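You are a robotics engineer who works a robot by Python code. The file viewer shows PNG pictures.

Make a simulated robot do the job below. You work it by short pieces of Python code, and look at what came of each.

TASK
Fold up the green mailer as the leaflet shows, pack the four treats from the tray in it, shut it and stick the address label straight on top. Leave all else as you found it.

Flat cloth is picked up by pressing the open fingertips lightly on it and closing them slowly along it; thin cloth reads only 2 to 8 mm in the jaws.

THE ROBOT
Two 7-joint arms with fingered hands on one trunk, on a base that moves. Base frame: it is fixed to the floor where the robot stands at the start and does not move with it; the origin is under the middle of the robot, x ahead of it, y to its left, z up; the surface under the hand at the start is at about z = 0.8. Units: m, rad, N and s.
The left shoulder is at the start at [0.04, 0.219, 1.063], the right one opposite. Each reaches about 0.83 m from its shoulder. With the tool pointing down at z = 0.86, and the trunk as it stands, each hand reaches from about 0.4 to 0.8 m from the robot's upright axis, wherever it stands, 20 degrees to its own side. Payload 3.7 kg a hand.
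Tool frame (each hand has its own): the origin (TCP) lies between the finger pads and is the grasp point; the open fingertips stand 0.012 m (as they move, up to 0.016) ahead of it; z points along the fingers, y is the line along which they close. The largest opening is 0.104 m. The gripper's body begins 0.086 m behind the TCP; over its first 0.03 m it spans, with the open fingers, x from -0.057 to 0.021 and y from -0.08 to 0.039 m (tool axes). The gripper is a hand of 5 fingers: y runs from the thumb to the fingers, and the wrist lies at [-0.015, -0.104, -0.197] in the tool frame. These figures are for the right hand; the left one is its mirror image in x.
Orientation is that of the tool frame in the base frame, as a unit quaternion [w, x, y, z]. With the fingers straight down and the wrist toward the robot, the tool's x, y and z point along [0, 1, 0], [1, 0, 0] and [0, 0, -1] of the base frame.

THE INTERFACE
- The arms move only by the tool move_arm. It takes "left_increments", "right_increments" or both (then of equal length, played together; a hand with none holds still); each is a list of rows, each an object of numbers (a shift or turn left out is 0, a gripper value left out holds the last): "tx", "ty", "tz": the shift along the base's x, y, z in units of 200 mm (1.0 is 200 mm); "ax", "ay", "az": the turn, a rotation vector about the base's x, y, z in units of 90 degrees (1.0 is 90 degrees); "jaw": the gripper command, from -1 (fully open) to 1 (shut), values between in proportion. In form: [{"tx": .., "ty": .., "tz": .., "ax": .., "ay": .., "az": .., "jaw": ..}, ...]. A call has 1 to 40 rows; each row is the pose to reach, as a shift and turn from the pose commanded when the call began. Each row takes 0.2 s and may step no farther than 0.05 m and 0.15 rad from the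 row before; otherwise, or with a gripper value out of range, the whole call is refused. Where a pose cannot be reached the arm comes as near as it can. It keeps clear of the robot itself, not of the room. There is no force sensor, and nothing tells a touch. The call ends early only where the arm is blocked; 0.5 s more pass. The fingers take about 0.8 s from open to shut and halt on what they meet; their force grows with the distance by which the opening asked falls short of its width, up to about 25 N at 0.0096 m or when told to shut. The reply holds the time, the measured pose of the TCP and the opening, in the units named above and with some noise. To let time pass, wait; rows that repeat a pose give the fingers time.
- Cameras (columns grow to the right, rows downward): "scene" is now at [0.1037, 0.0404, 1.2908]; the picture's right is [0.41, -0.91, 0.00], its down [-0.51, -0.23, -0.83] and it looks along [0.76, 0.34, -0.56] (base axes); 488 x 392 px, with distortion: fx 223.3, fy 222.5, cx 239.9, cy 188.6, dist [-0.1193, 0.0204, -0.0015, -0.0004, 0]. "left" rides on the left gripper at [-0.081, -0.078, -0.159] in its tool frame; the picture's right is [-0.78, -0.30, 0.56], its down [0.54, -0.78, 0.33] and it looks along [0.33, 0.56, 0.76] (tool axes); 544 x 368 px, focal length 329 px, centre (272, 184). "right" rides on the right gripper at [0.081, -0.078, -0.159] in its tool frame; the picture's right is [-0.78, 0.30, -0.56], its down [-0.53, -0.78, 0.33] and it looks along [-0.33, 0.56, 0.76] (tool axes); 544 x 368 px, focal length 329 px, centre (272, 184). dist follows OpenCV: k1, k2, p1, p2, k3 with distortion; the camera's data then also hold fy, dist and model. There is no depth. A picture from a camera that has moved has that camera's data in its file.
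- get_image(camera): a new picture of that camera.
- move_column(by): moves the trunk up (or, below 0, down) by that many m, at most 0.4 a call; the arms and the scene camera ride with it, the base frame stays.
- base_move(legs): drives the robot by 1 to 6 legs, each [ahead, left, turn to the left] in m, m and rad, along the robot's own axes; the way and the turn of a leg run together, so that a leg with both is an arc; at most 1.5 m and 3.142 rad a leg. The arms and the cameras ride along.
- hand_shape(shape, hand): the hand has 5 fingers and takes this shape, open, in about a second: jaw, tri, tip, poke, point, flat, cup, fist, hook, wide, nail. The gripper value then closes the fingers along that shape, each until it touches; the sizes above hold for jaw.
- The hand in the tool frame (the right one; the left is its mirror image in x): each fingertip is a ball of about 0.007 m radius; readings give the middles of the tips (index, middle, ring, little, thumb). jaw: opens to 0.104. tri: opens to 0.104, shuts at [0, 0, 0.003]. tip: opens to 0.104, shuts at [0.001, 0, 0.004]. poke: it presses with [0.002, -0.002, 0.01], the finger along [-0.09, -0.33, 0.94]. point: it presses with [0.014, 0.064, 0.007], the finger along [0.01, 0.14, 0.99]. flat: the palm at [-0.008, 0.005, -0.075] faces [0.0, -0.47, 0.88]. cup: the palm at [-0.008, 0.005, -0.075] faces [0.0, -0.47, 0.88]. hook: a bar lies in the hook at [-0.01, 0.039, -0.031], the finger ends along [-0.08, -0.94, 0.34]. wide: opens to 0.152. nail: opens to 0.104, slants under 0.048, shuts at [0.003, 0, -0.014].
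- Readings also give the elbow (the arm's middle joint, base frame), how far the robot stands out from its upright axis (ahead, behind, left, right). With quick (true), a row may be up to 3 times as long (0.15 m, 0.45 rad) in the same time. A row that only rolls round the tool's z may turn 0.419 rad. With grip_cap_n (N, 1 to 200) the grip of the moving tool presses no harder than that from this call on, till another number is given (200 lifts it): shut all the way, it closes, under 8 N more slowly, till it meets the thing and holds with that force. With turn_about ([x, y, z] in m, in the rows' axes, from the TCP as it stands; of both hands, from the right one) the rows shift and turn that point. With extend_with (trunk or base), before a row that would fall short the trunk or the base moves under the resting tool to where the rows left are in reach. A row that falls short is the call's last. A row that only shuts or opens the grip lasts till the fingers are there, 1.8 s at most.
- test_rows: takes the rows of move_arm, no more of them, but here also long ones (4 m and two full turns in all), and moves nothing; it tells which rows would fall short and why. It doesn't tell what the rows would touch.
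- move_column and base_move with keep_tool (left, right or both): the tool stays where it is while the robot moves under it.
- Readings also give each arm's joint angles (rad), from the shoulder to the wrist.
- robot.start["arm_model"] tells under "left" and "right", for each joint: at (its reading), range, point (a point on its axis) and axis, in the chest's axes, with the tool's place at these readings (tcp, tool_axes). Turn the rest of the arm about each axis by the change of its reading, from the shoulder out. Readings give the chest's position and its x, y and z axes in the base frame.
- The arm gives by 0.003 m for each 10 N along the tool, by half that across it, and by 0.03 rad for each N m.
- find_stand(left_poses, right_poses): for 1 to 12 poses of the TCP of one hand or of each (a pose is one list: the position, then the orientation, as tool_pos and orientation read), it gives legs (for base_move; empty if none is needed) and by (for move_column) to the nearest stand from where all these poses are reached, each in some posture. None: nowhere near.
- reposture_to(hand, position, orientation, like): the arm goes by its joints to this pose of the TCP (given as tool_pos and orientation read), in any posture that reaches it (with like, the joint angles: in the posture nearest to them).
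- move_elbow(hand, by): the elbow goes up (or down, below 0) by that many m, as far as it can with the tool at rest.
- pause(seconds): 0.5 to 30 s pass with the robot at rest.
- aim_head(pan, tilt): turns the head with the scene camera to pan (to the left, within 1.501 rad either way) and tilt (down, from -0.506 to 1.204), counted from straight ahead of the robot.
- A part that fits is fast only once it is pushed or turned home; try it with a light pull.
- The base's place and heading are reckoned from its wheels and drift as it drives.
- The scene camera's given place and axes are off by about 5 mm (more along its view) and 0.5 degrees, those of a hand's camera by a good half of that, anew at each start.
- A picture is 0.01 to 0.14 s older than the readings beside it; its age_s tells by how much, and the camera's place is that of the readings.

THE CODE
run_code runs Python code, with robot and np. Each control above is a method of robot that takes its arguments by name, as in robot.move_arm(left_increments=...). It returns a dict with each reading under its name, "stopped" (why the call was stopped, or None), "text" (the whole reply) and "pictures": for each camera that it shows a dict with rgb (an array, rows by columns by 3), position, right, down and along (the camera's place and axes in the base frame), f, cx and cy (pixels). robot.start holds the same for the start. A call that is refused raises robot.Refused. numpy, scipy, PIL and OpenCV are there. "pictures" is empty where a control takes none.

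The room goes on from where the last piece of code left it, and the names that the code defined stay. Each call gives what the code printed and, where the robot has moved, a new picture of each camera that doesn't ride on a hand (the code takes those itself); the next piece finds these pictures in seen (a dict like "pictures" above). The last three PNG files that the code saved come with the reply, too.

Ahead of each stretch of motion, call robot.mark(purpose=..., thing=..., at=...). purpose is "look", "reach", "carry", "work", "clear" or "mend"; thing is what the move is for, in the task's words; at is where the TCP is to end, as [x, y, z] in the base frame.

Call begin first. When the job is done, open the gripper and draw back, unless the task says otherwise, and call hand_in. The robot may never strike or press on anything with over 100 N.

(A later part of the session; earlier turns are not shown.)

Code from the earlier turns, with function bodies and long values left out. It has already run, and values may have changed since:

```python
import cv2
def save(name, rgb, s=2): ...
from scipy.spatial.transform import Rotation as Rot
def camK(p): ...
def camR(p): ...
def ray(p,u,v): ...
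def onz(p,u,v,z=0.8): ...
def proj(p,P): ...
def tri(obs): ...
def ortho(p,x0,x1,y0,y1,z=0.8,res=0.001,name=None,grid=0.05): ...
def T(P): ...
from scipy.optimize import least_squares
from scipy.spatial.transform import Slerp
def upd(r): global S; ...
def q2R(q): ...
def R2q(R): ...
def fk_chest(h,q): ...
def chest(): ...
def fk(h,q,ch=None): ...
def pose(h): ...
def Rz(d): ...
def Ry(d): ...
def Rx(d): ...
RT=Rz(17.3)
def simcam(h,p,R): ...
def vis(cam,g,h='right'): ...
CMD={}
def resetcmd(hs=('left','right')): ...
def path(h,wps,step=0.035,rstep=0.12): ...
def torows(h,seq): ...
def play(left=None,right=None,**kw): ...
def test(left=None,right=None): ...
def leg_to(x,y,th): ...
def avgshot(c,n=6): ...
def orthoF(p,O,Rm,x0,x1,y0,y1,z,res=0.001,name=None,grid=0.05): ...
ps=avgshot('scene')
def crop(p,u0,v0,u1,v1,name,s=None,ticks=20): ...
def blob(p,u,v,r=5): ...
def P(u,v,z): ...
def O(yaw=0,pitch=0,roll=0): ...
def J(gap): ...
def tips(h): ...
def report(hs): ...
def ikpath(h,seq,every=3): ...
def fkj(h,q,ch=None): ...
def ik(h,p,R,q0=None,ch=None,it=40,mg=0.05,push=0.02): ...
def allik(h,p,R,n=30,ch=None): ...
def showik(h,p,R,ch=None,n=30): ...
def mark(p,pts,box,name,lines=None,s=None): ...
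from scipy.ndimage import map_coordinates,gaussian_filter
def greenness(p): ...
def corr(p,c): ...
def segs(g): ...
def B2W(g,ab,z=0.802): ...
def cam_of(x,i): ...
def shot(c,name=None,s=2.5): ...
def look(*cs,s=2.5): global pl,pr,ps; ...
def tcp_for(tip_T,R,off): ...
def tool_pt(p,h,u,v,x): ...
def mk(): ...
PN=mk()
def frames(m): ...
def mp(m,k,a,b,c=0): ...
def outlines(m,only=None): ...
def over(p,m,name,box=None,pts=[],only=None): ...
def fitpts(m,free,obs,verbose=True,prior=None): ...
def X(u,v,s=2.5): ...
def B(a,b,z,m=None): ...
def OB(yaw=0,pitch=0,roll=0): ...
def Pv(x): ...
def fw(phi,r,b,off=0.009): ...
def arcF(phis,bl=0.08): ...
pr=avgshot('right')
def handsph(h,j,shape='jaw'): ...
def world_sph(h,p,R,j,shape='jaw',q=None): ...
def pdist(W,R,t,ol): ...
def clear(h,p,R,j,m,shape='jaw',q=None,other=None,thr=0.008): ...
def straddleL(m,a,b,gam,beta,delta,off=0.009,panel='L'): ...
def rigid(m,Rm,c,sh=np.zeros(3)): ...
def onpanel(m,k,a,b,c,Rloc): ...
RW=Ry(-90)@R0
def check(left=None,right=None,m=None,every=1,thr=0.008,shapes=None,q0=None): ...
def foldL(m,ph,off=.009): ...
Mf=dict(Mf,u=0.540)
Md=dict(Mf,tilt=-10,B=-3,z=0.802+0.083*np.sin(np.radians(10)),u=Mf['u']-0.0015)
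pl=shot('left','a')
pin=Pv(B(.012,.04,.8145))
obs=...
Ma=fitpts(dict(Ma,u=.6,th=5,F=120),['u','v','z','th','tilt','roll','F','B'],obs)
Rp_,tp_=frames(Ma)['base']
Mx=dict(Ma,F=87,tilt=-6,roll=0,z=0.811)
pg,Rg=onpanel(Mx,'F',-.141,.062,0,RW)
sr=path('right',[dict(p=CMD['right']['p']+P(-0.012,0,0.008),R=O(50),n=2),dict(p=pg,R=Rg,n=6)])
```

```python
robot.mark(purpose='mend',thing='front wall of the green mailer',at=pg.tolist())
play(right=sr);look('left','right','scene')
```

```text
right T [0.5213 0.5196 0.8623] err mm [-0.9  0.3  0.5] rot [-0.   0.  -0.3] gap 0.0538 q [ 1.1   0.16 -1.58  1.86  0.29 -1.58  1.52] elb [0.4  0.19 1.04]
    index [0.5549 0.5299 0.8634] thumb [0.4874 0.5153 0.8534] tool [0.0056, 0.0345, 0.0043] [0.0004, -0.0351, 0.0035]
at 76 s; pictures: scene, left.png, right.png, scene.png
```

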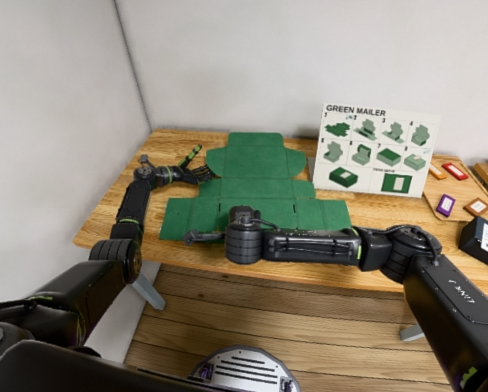

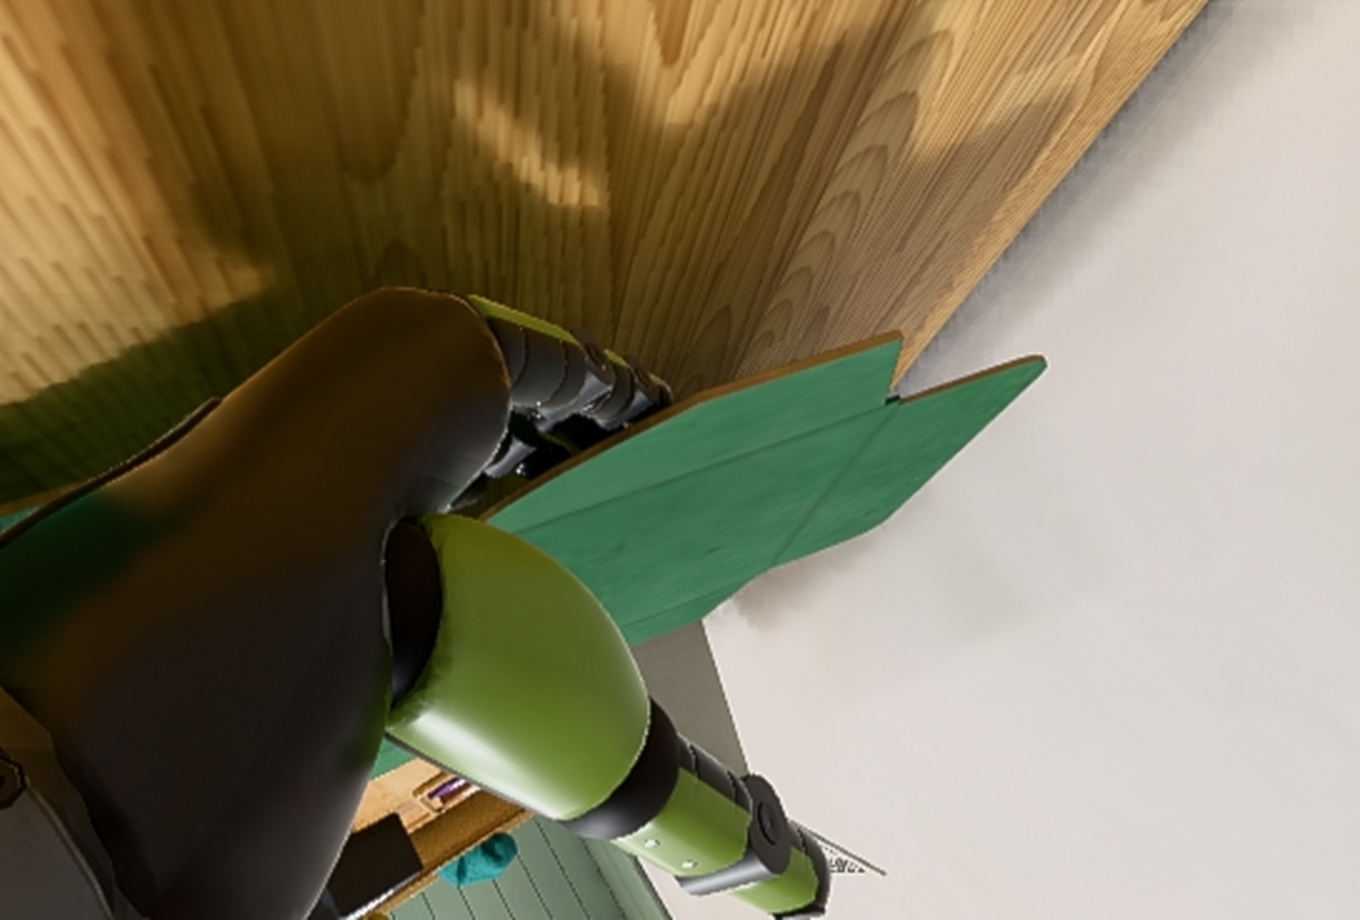

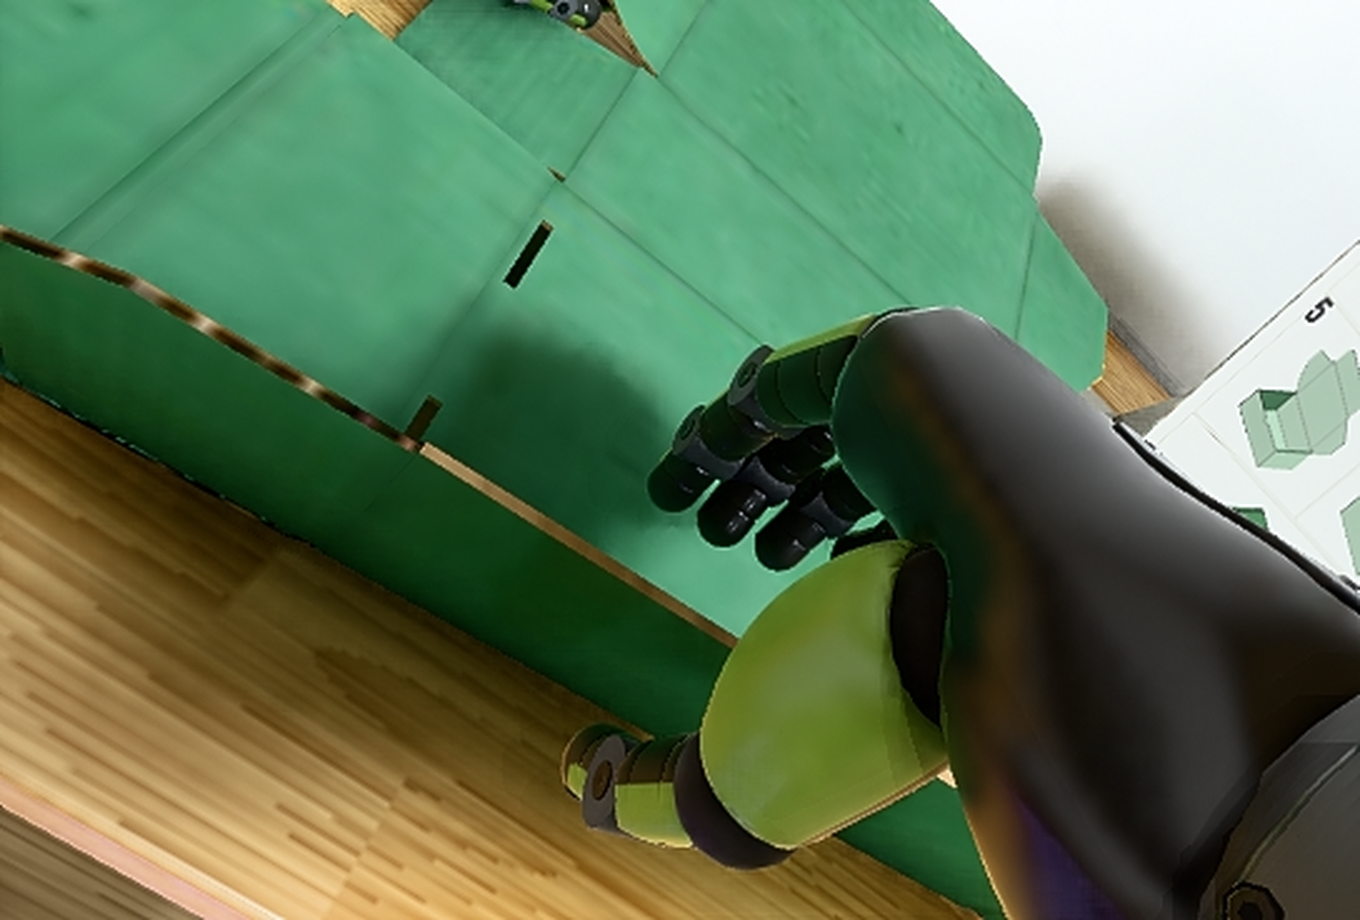

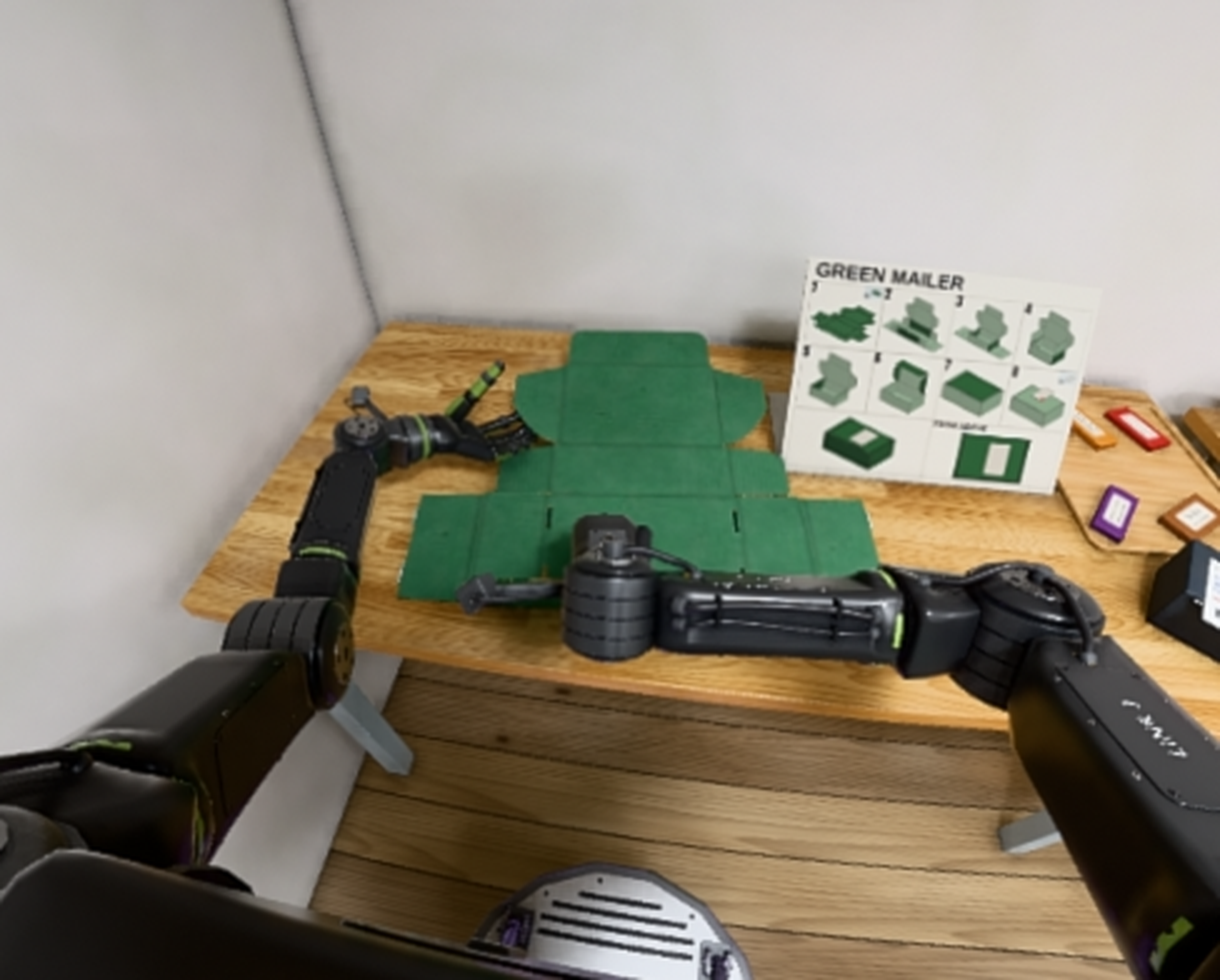

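```python
obs=[(pr,'base',.083,.127,*X(562,178)),(pr,'base',.0432,.1226,*X(528,255)),(pr,'Sl',.083,.213,*X(355,13)),(pr,'L',.1655,.1165,*X(657,76)),(pr,'F',-.1643,.1255,*X(421,447)),(pr,'L',.32,-.114,*X(1035,200)),
     (ps,'Il',-.075,.2988,*X(398,597)),(ps,'Il',.075,.2988,*X(422,494)),(ps,'Ir',.075,-.2988,*X(861,501)),(ps,'base',.0432,-.1226,*X(736,520)),(ps,'Dr',.292,-.19,*X(760,381)),(pl,'L',.32,.114,*X(888,399))]
Ma=fitpts(Mx,['u','v','z','th','tilt','roll','F','B'],obs)
Rp_,tp_=frames(Ma)['F'];loc=Rp_.T@(T(CMD['right']['p'])-tp_);Rloc=Rp_.T@RT.T@CMD['right']['R'];print(loc)
loc[2]=0.003
Md=dict(Ma,u=0.545,v=0.514,th=0,tilt=-8.5,roll=0,z=0.8145,F=85,B=0)
pd,Rd=onpanel(Md,'F',*loc,Rloc);print(T(pd))
robot.mark(purpose='mend',thing='green mailer (slide it back)',at=pd.tolist())
play(right=path('right',[dict(j=1,n=1)]),grip_cap_n=18)
sr=path('right',[dict(p=(CMD['right']['p']*0.5+pd*0.5)+P(-0.01,-0.005,0),R=Slerp([0,1],Rot.from_matrix([CMD['right']['R'],Rd]))(0.5).as_matrix(),n=4),dict(p=pd,R=Rd,n=4)])
play(right=sr);look('left','right','scene')
```

```text
{'u': 0.617, 'v': 0.4725, 'z': 0.8132, 'th': 7.7747, 'tilt': -8.0267, 'roll': -0.4497, 'F': 86.2098, 'B': 2.6054} [ 0.   0.1  0.5 -1.  -1.2 -0.2  0.6  1.  -0.1 -0.1 -0.6  0.5  1.4  0.3  1.3  1.  -0.3 -0.4  0.3 -0.2  0.2  0.3  0.5  0.4]
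[-0.1416  0.0588  0.005 ]
[0.4537 0.5728 0.8622]
right T [0.5209 0.5196 0.862 ] err mm [-1.3  0.3  0.2] rot [-0.3  0.1  0.2] gap 0.0002 q [ 1.1   0.16 -1.58  1.86  0.29 -1.58  1.51] elb [0.4  0.19 1.04]
    index [0.5224 0.5253 0.8601] thumb [0.5119 0.5182 0.8586] tool [0.0054, 0.002, 0.0022] [-0.0001, -0.0095, 0.002]
right T [0.4538 0.5725 0.8628] err mm [ 0.1 -0.3  0.6] rot [-0.   0.2  0.1] gap 0.0 q [ 1.   -0.09 -1.64  1.82  0.18 -1.87  1.69] elb [0.38 0.27 1.01]
    index [0.4579 0.5779 0.8609] thumb [0.4452 0.5726 0.8592] tool [0.0054, 0.0038, 0.0027] [0.0002, -0.0091, 0.002]
at 80 s; pictures: scene, left.png, right.png, scene.png
```

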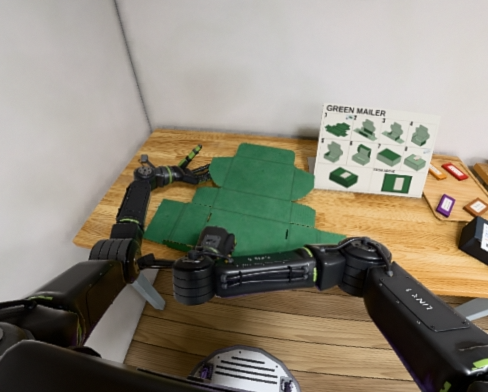

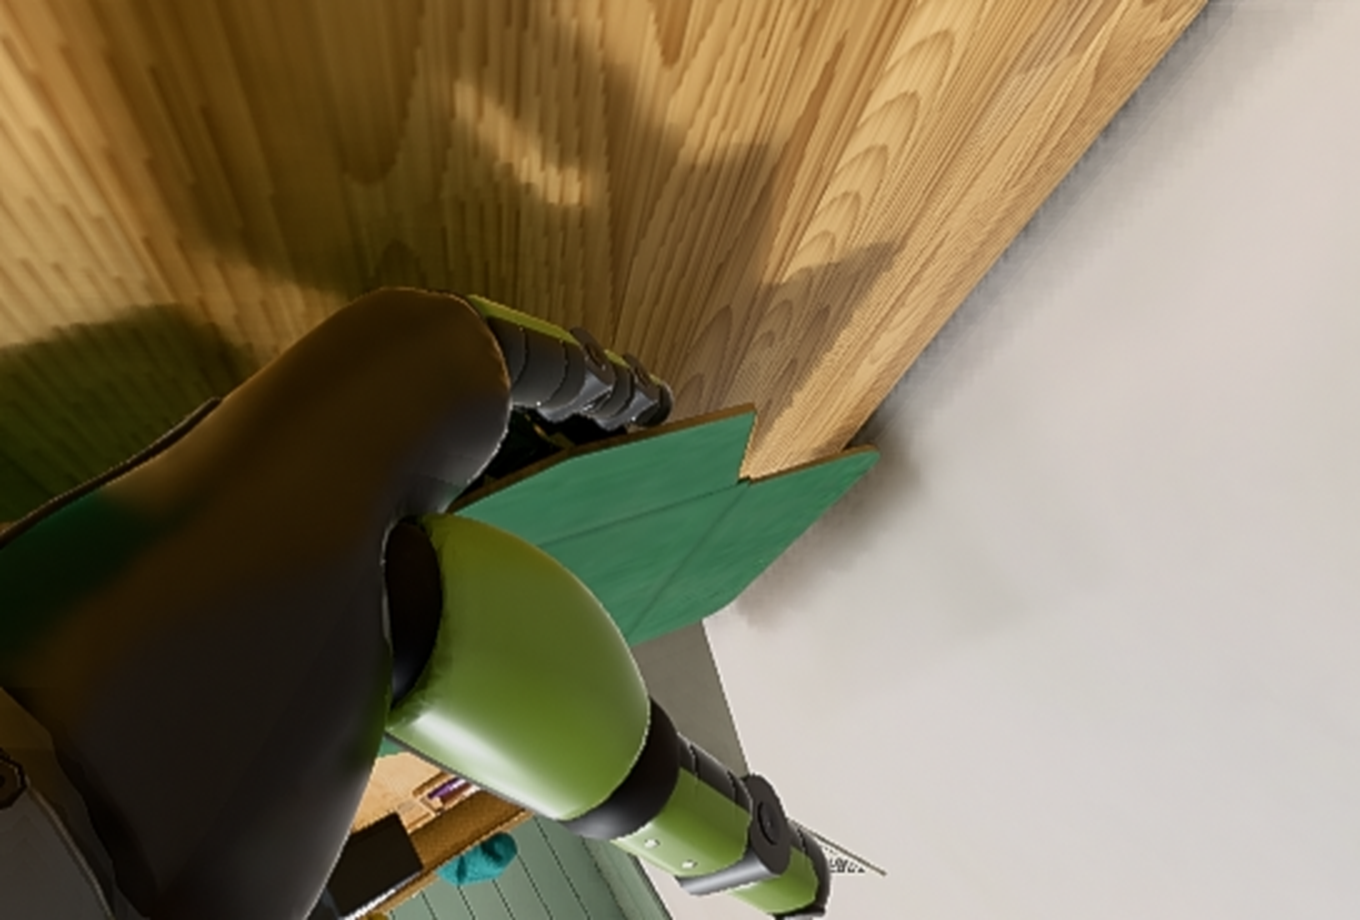

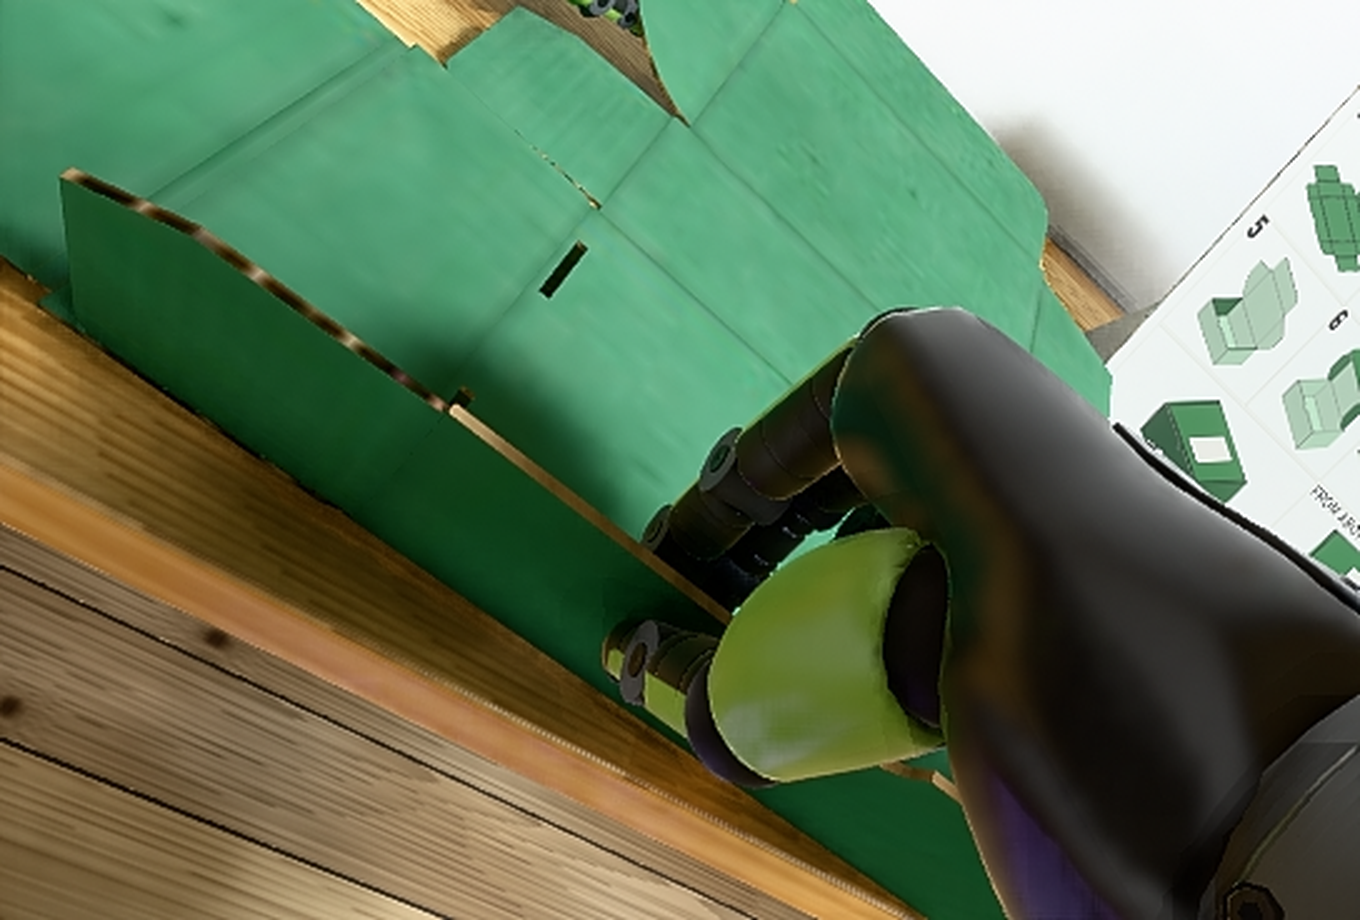

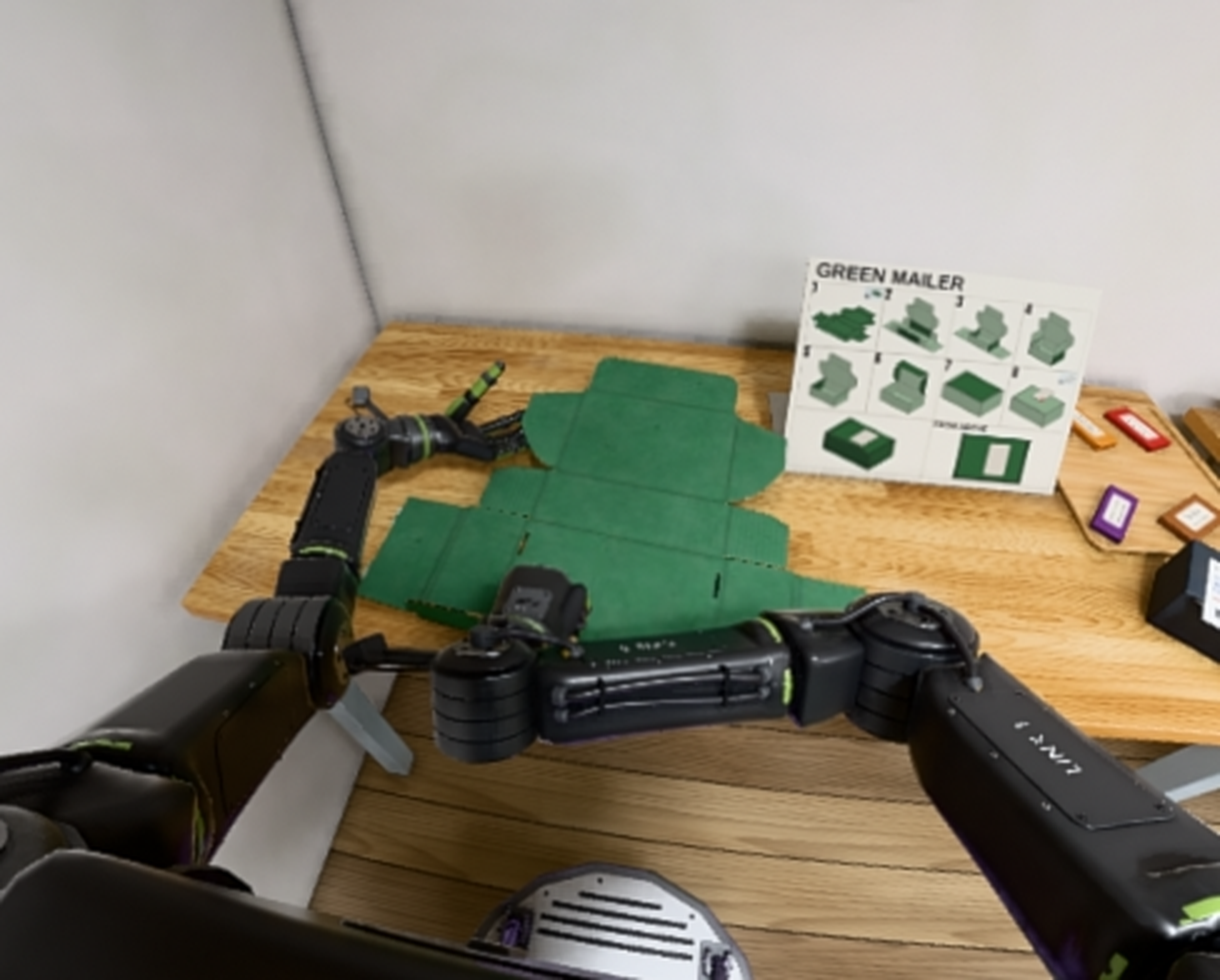

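```python
obs=[(pr,'base',.083,.127,*X(597,205)),(pr,'base',.0432,.1226,*X(563,269)),(pr,'Sl',.083,.213,*X(418,45)),(pr,'L',.1655,.1165,*X(690,126)),(pr,'F',-.1643,.1255,*X(449,410)),(pr,'L',.32,-.114,*X(1044,280)),
     (ps,'Il',.075,.2988,*X(408,498)),(ps,'base',.0432,-.1226,*X(717,584)),(ps,'base',.0432,.1226,*X(524,543)),(ps,'Dr',.292,-.19,*X(784,438)),(pl,'L',.32,.114,*X(742,481))]
Ma=fitpts(Md,['u','v','z','th','tilt','roll','F','B'],obs)
print(mp(Ma,'base',-.083,.2),mp(Ma,'base',-.083,-.2),mp(Ma,'Dr',.292,-.19));Rp_,tp_=frames(Ma)['L'];print((tips('left')-tp_)@Rp_)
```

```text
{'u': 0.5416, 'v': 0.5046, 'z': 0.812, 'th': -5.4712, 'tilt': -6.3617, 'roll': 0.7488, 'F': 81.8894, 'B': 2.2052} [ 0.5  0.5  0.3 -0.2 -0.6 -0.6  0.6  1.1 -0.4 -0.3 -1.8 -2.3  1.7 -0.3  0.8  0.6  0.7  0.4  1.2  0.9 -0.4  0.6]
[0.4783 0.7116 0.8054] [0.4407 0.3134 0.8002] [0.8116 0.2878 0.8499]
[[ 0.2606  0.1896 -0.002 ]
 [ 0.2497  0.1767 -0.0017]
 [ 0.2367  0.1653 -0.0026]
 [ 0.2124  0.1659 -0.0047]
 [ 0.2354  0.2063  0.1121]]
at 80 s; pictures: none, as the robot has not moved
```

```python
robot.mark(purpose='mend',thing='green mailer (square it)',at=(CMD['right']['p']+P(0.002,0.002,0)).tolist())
play(right=path('right',[dict(p=CMD['right']['p']+P(0.002,0.002,-0.001),R=Rz(6)@CMD['right']['R'],n=3)]))
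Mx=rigid(Ma,Rz(6),T(CMD['right']['p']),np.array([.002,.002,-.001]));M=dict(Mx,tilt=0,roll=0,z=.802,B=0,F=87,u=Mx['u']+.001)
pin=Pv(B(.012,.04,.8145))
sr=path('right',[dict(j=J(.036),n=2),dict(p=CMD['right']['p']+P(-0.003,0,0.062),R=OB(5,3),n=3),dict(p=Pv(B(-.015,.05,.925)),R=OB(35,0),j=J(.055),n=4),dict(p=pin+[0,0,.065],R=OB(62),n=4),dict(p=pin+[0,0,.025],n=2)])
check(None,sr,Mx,thr=0.012)
```

```text
right T [0.4558 0.5741 0.8618] err mm [ 0.2 -0.7  0.6] rot [-0.3  0.3  0.1] gap 0.0 q [ 1.02 -0.05 -1.64  1.85  0.19 -1.79  1.63] elb [0.39 0.26 1.02]
    index [0.46   0.5789 0.8598] thumb [0.4473 0.5733 0.8582] tool [0.0043, 0.0042, 0.0028] [0.0002, -0.0091, 0.002]
r 0 [0.456 0.575 0.861]   F:th 6,ix 8,th_ 9,mi 10 | other:cam_ 8
r 1 [0.456 0.575 0.861]   other:cam_ 8
r 2 [0.455 0.575 0.882]   F:th 11
r 4 [0.453 0.575 0.923]  [ 1.13 -0.09 -1.47  1.87  0.45 -1.9   1.57] 
r 14 [0.563 0.556 0.839]  [ 1.17  0.18 -1.49  1.43  1.06 -0.88  0.2 ] base:mi 11
at 81 s; pictures: scene
```

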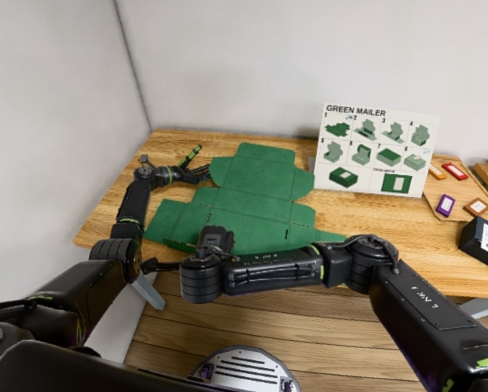

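```python
def edgefit(m,free,cams,rads=(6,3,2),verbose=True,panels=None):
    """fit model silhouette (green against not green) in the given pictures"""
    sc=np.array([0.001 if k in('u','v','z') else 0.5 for k in free]);m=dict(m)
    for rad in rads:
        F=frames(m);E=[]
        for p in cams:
            gr=gaussian_filter(greenness(p),0.6);red=p['rgb'][...,0].astype(float);blu=p['rgb'][...,2].astype(float);H_,W_=gr.shape;rr=rad*p['f']/223+1;t=np.linspace(-rr,rr,41)
            mask=np.zeros((H_*2,W_*2),np.uint8)
            for L in outlines(m):
                L=np.concatenate([np.linspace(L[i],L[i+1],4) for i in range(len(L)-1)]);uv=proj(p,L@RT.T)
                if np.isfinite(uv).all() and np.abs(uv).max()<5000:cv2.fillPoly(mask,[np.round(uv*2).astype(np.int32)],1)
            for k in panels or PN:
                ol=np.array(PN[k][3]);R,tt_=F[k]
                for A,B_ in zip(ol,np.roll(ol,-1,0)):
                    ln=np.linalg.norm(B_-A)
                    if ln<0.015:continue
                    ss=np.linspace(0,1,int(ln/0.015)+3)[1:-1];uv=proj(p,(np.c_[A+(B_-A)*ss[:,None],0*ss]@R.T+tt_)@RT.T)
                    if not np.isfinite(uv).all():continue
                    d=uv[-1]-uv[0]
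                    if np.linalg.norm(d)<1:continue
                    n=np.array([-d[1],d[0]])/np.linalg.norm(d)
                    for c in uv:
                        if not(rr+3<c[0]<W_-rr-3 and rr+3<c[1]<H_-rr-3):continue
                        a_,b_=[mask[int(2*(c[1]+s*n[1]*2.5)),int(2*(c[0]+s*n[0]*2.5))] for s in(-1,1)]
                        if a_==b_:continue
                        nn=n if a_ else -n;co=[c[1]+nn[1]*t,c[0]+nn[0]*t];g=map_coordinates(gr,co,order=1);rd=map_coordinates(red,co,order=1);bl_=map_coordinates(blu,co,order=1)
                        if g[0]>0.1 and g[-1]<0.02 and rd[-1]>110 and bl_[0]>rd[0]*0.8:
                            th_=(g[0]+g[-1])/2;j=np.argmax(g<th_);x_=np.interp(th_,[g[j],g[j-1]],[t[j],t[j-1]]);E.append((p,k,A,B_,T(ray(p,*(c+nn*x_))),T(p['position'])))
        x0=np.array([m.get(k,0.802 if k=='z' else 0) for k in free],float)
        def f(x):
            F=frames(dict(m,**dict(zip(free,x0+x*sc))));r=[]
            for p,k,A,B_,ry,o in E:
                R,t_=F[k];n=np.cross(R[:,:2]@A+t_-o,R[:,:2]@B_+t_-o);r.append(p['f']*(ry@n)/np.linalg.norm(n))
            return np.r_[r,x*0.03]
        s=least_squares(f,np.zeros(len(free)),loss='soft_l1',max_nfev=8);m.update(zip(free,x0+s.x*sc))
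    if verbose:print({k:round(float(m[k]),4) for k in free},len(E),'rms %.2f'%np.sqrt(np.mean(s.fun**2)))
    return m
look('right','left','scene')
Mx=edgefit(dict(Ma,th=-4,v=.507),['u','v','z','th','tilt','roll','B'],[ps,pr,pl]);over(ps,Mx,'a',(120,110,370,280))
Rp_,tp_=frames(Mx)['L'];print((tips('left')-tp_)@Rp_)
```

```text
{'u': 0.5413, 'v': 0.5059, 'z': 0.8167, 'th': -5.3161, 'tilt': -2.7053, 'roll': 0.6314, 'B': 6.6453} 149 rms 0.50
[[ 0.2614  0.1875 -0.0035]
 [ 0.2506  0.1747 -0.0031]
 [ 0.2376  0.1633 -0.0039]
 [ 0.2132  0.1639 -0.0057]
 [ 0.2376  0.2042  0.1109]]
at 81 s; pictures: left.png, scene.png, a.png
```

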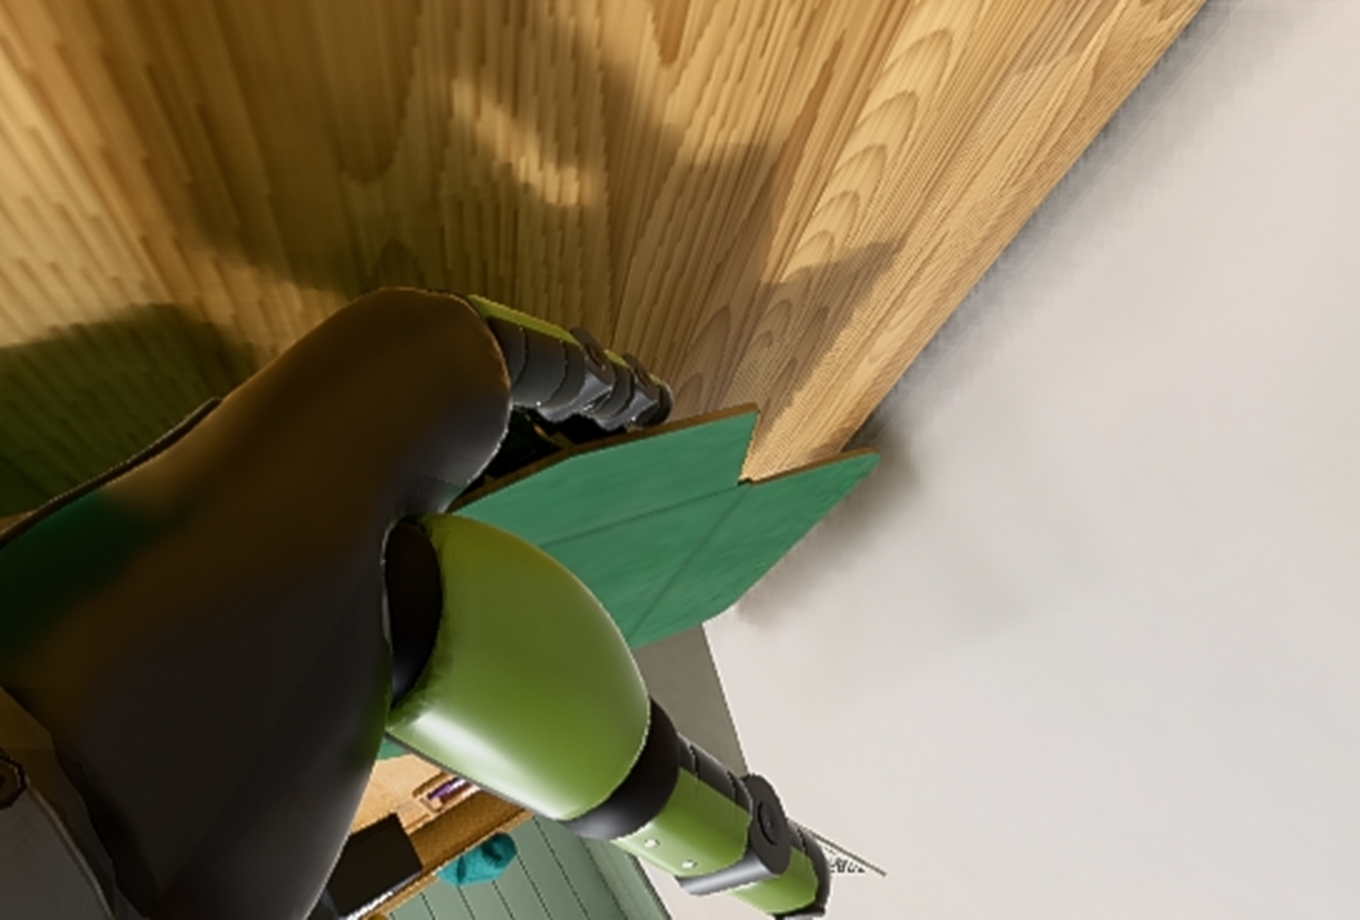

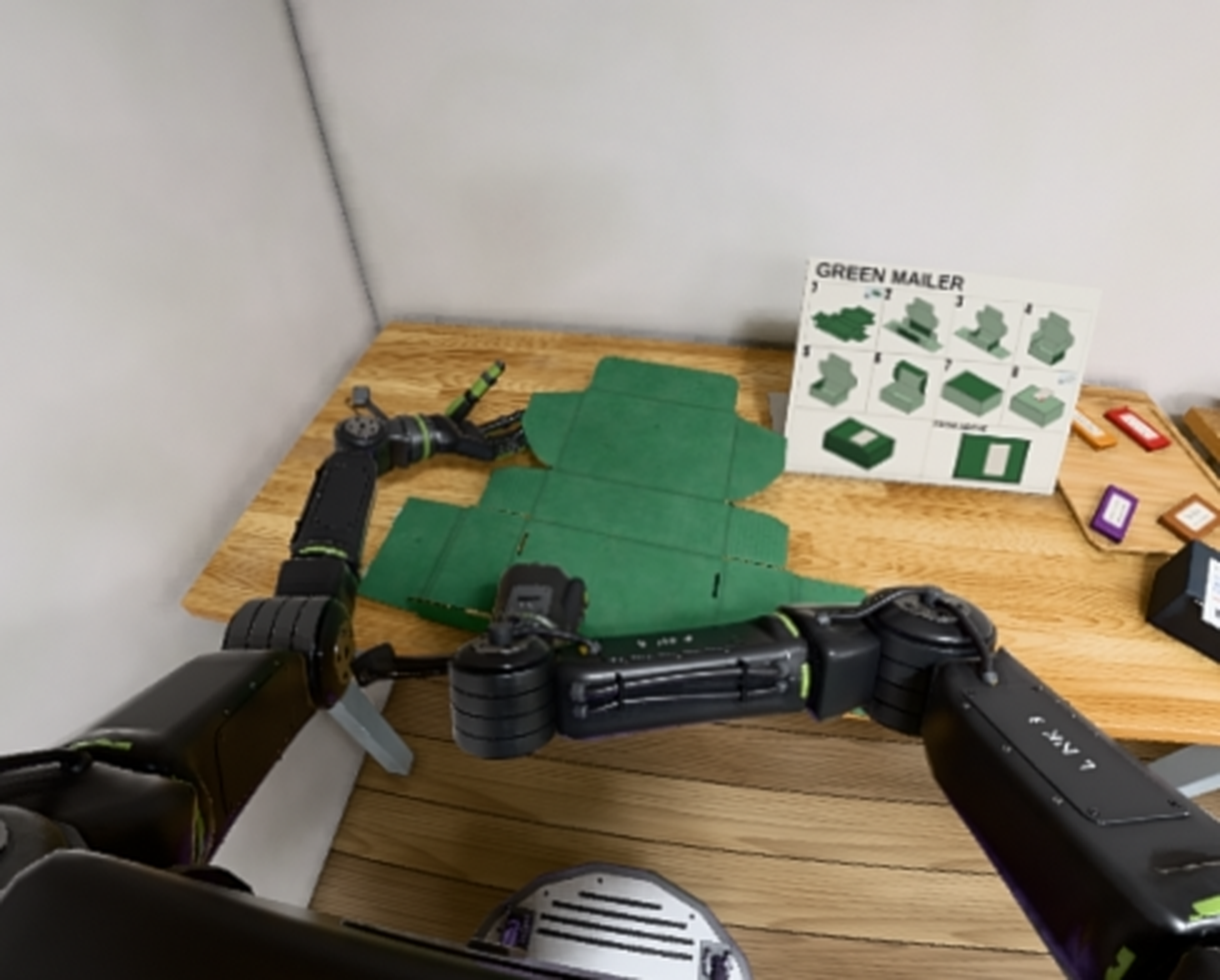

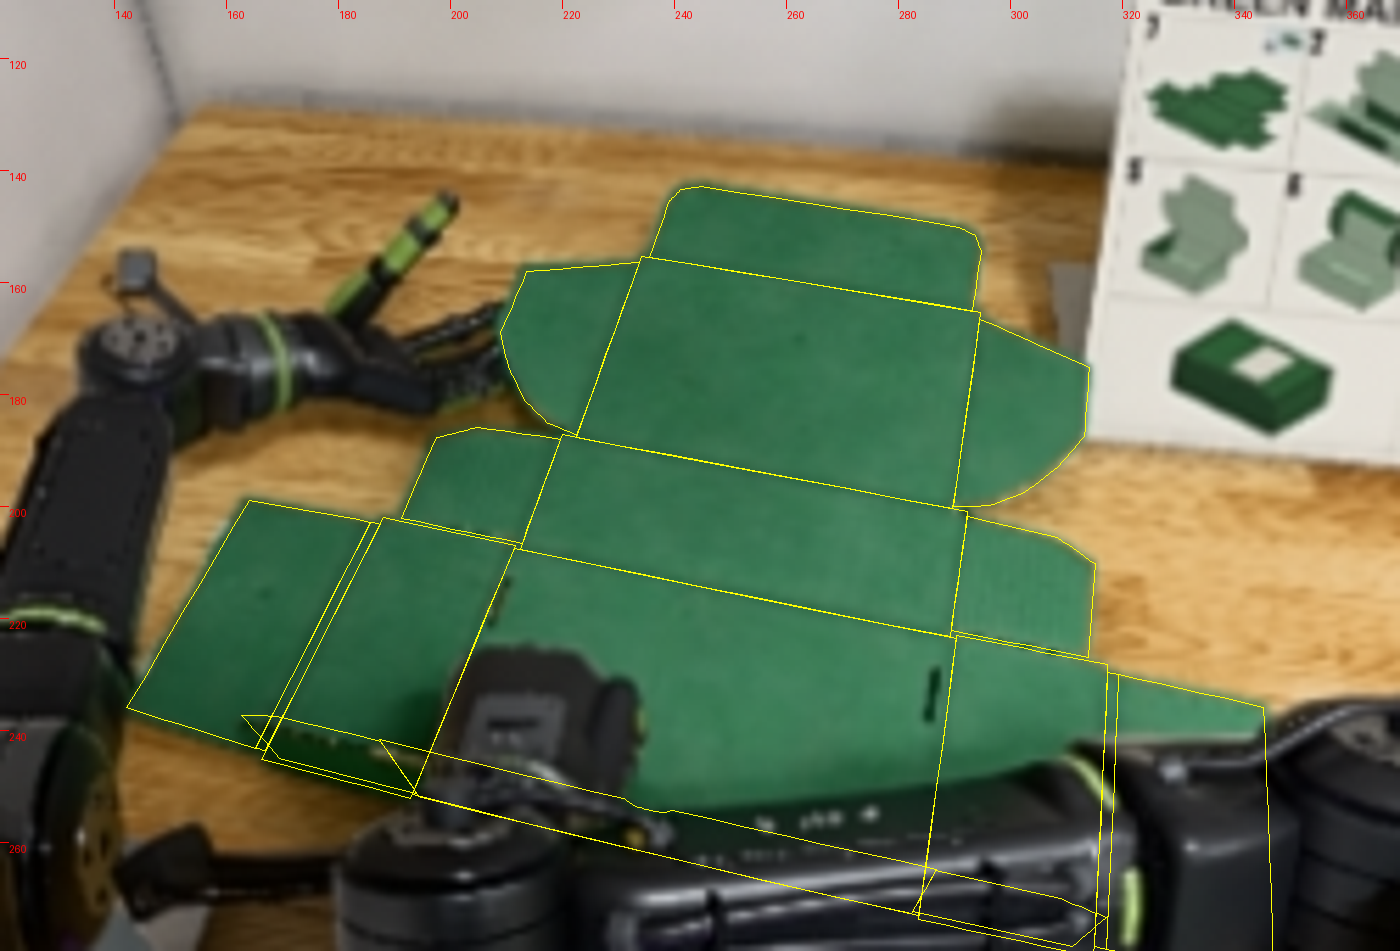

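```python
Mx=dict(Ma,u=.5425,v=.506);M=dict(Mx,tilt=0,roll=0,z=.802,B=0,F=87,u=Mx['u']+.001)
pin=Pv(B(.012,.04,.8145))
sr=path('right',[dict(j=J(.04),p=CMD['right']['p']+P(-0.003,0,0),n=2),dict(p=CMD['right']['p']+P(-0.005,0,0.064),R=OB(12,3),n=3),dict(p=Pv(B(-.015,.05,.928)),R=OB(38,0),j=J(.055),n=4),dict(p=pin+[0,0,.07],R=OB(62),n=4),dict(p=pin+[0,0,.025],n=2)])
check(None,sr,Mx,thr=0.012)
```

```text
r 0 [0.454 0.575 0.861]   F:th 8,ix 8,th_ 10,mi 11 | other:cam_ 8
r 1 [0.453 0.575 0.861]   other:cam_ 8
r 4 [0.451 0.575 0.925]  [ 1.13 -0.09 -1.47  1.88  0.45 -1.9   1.56] 
r 14 [0.559 0.545 0.839]  [ 1.16  0.21 -1.5   1.51  0.94 -0.92  0.38] base:mi 10,ix 11
at 81 s; pictures: none, as the robot has not moved
```

```python
robot.mark(purpose='reach',thing='floor of the green mailer',at=pin.tolist())
play(right=sr);look('left','right','scene')
```

```text
right T [0.5602 0.5442 0.839 ] err mm [ 0.9 -0.4 -0.5] rot [-0.2  0.2  0.2] gap 0.0545 q [ 1.18  0.22 -1.53  1.51  0.96 -0.89  0.39] elb [0.41 0.17 1.07]
    index [0.5746 0.5776 0.8348] thumb [0.5409 0.5149 0.8358] tool [0.0063, 0.0358, 0.0041] [0.0, -0.0351, 0.0033]
at 85 s; pictures: scene, left.png, right.png, scene.png
```

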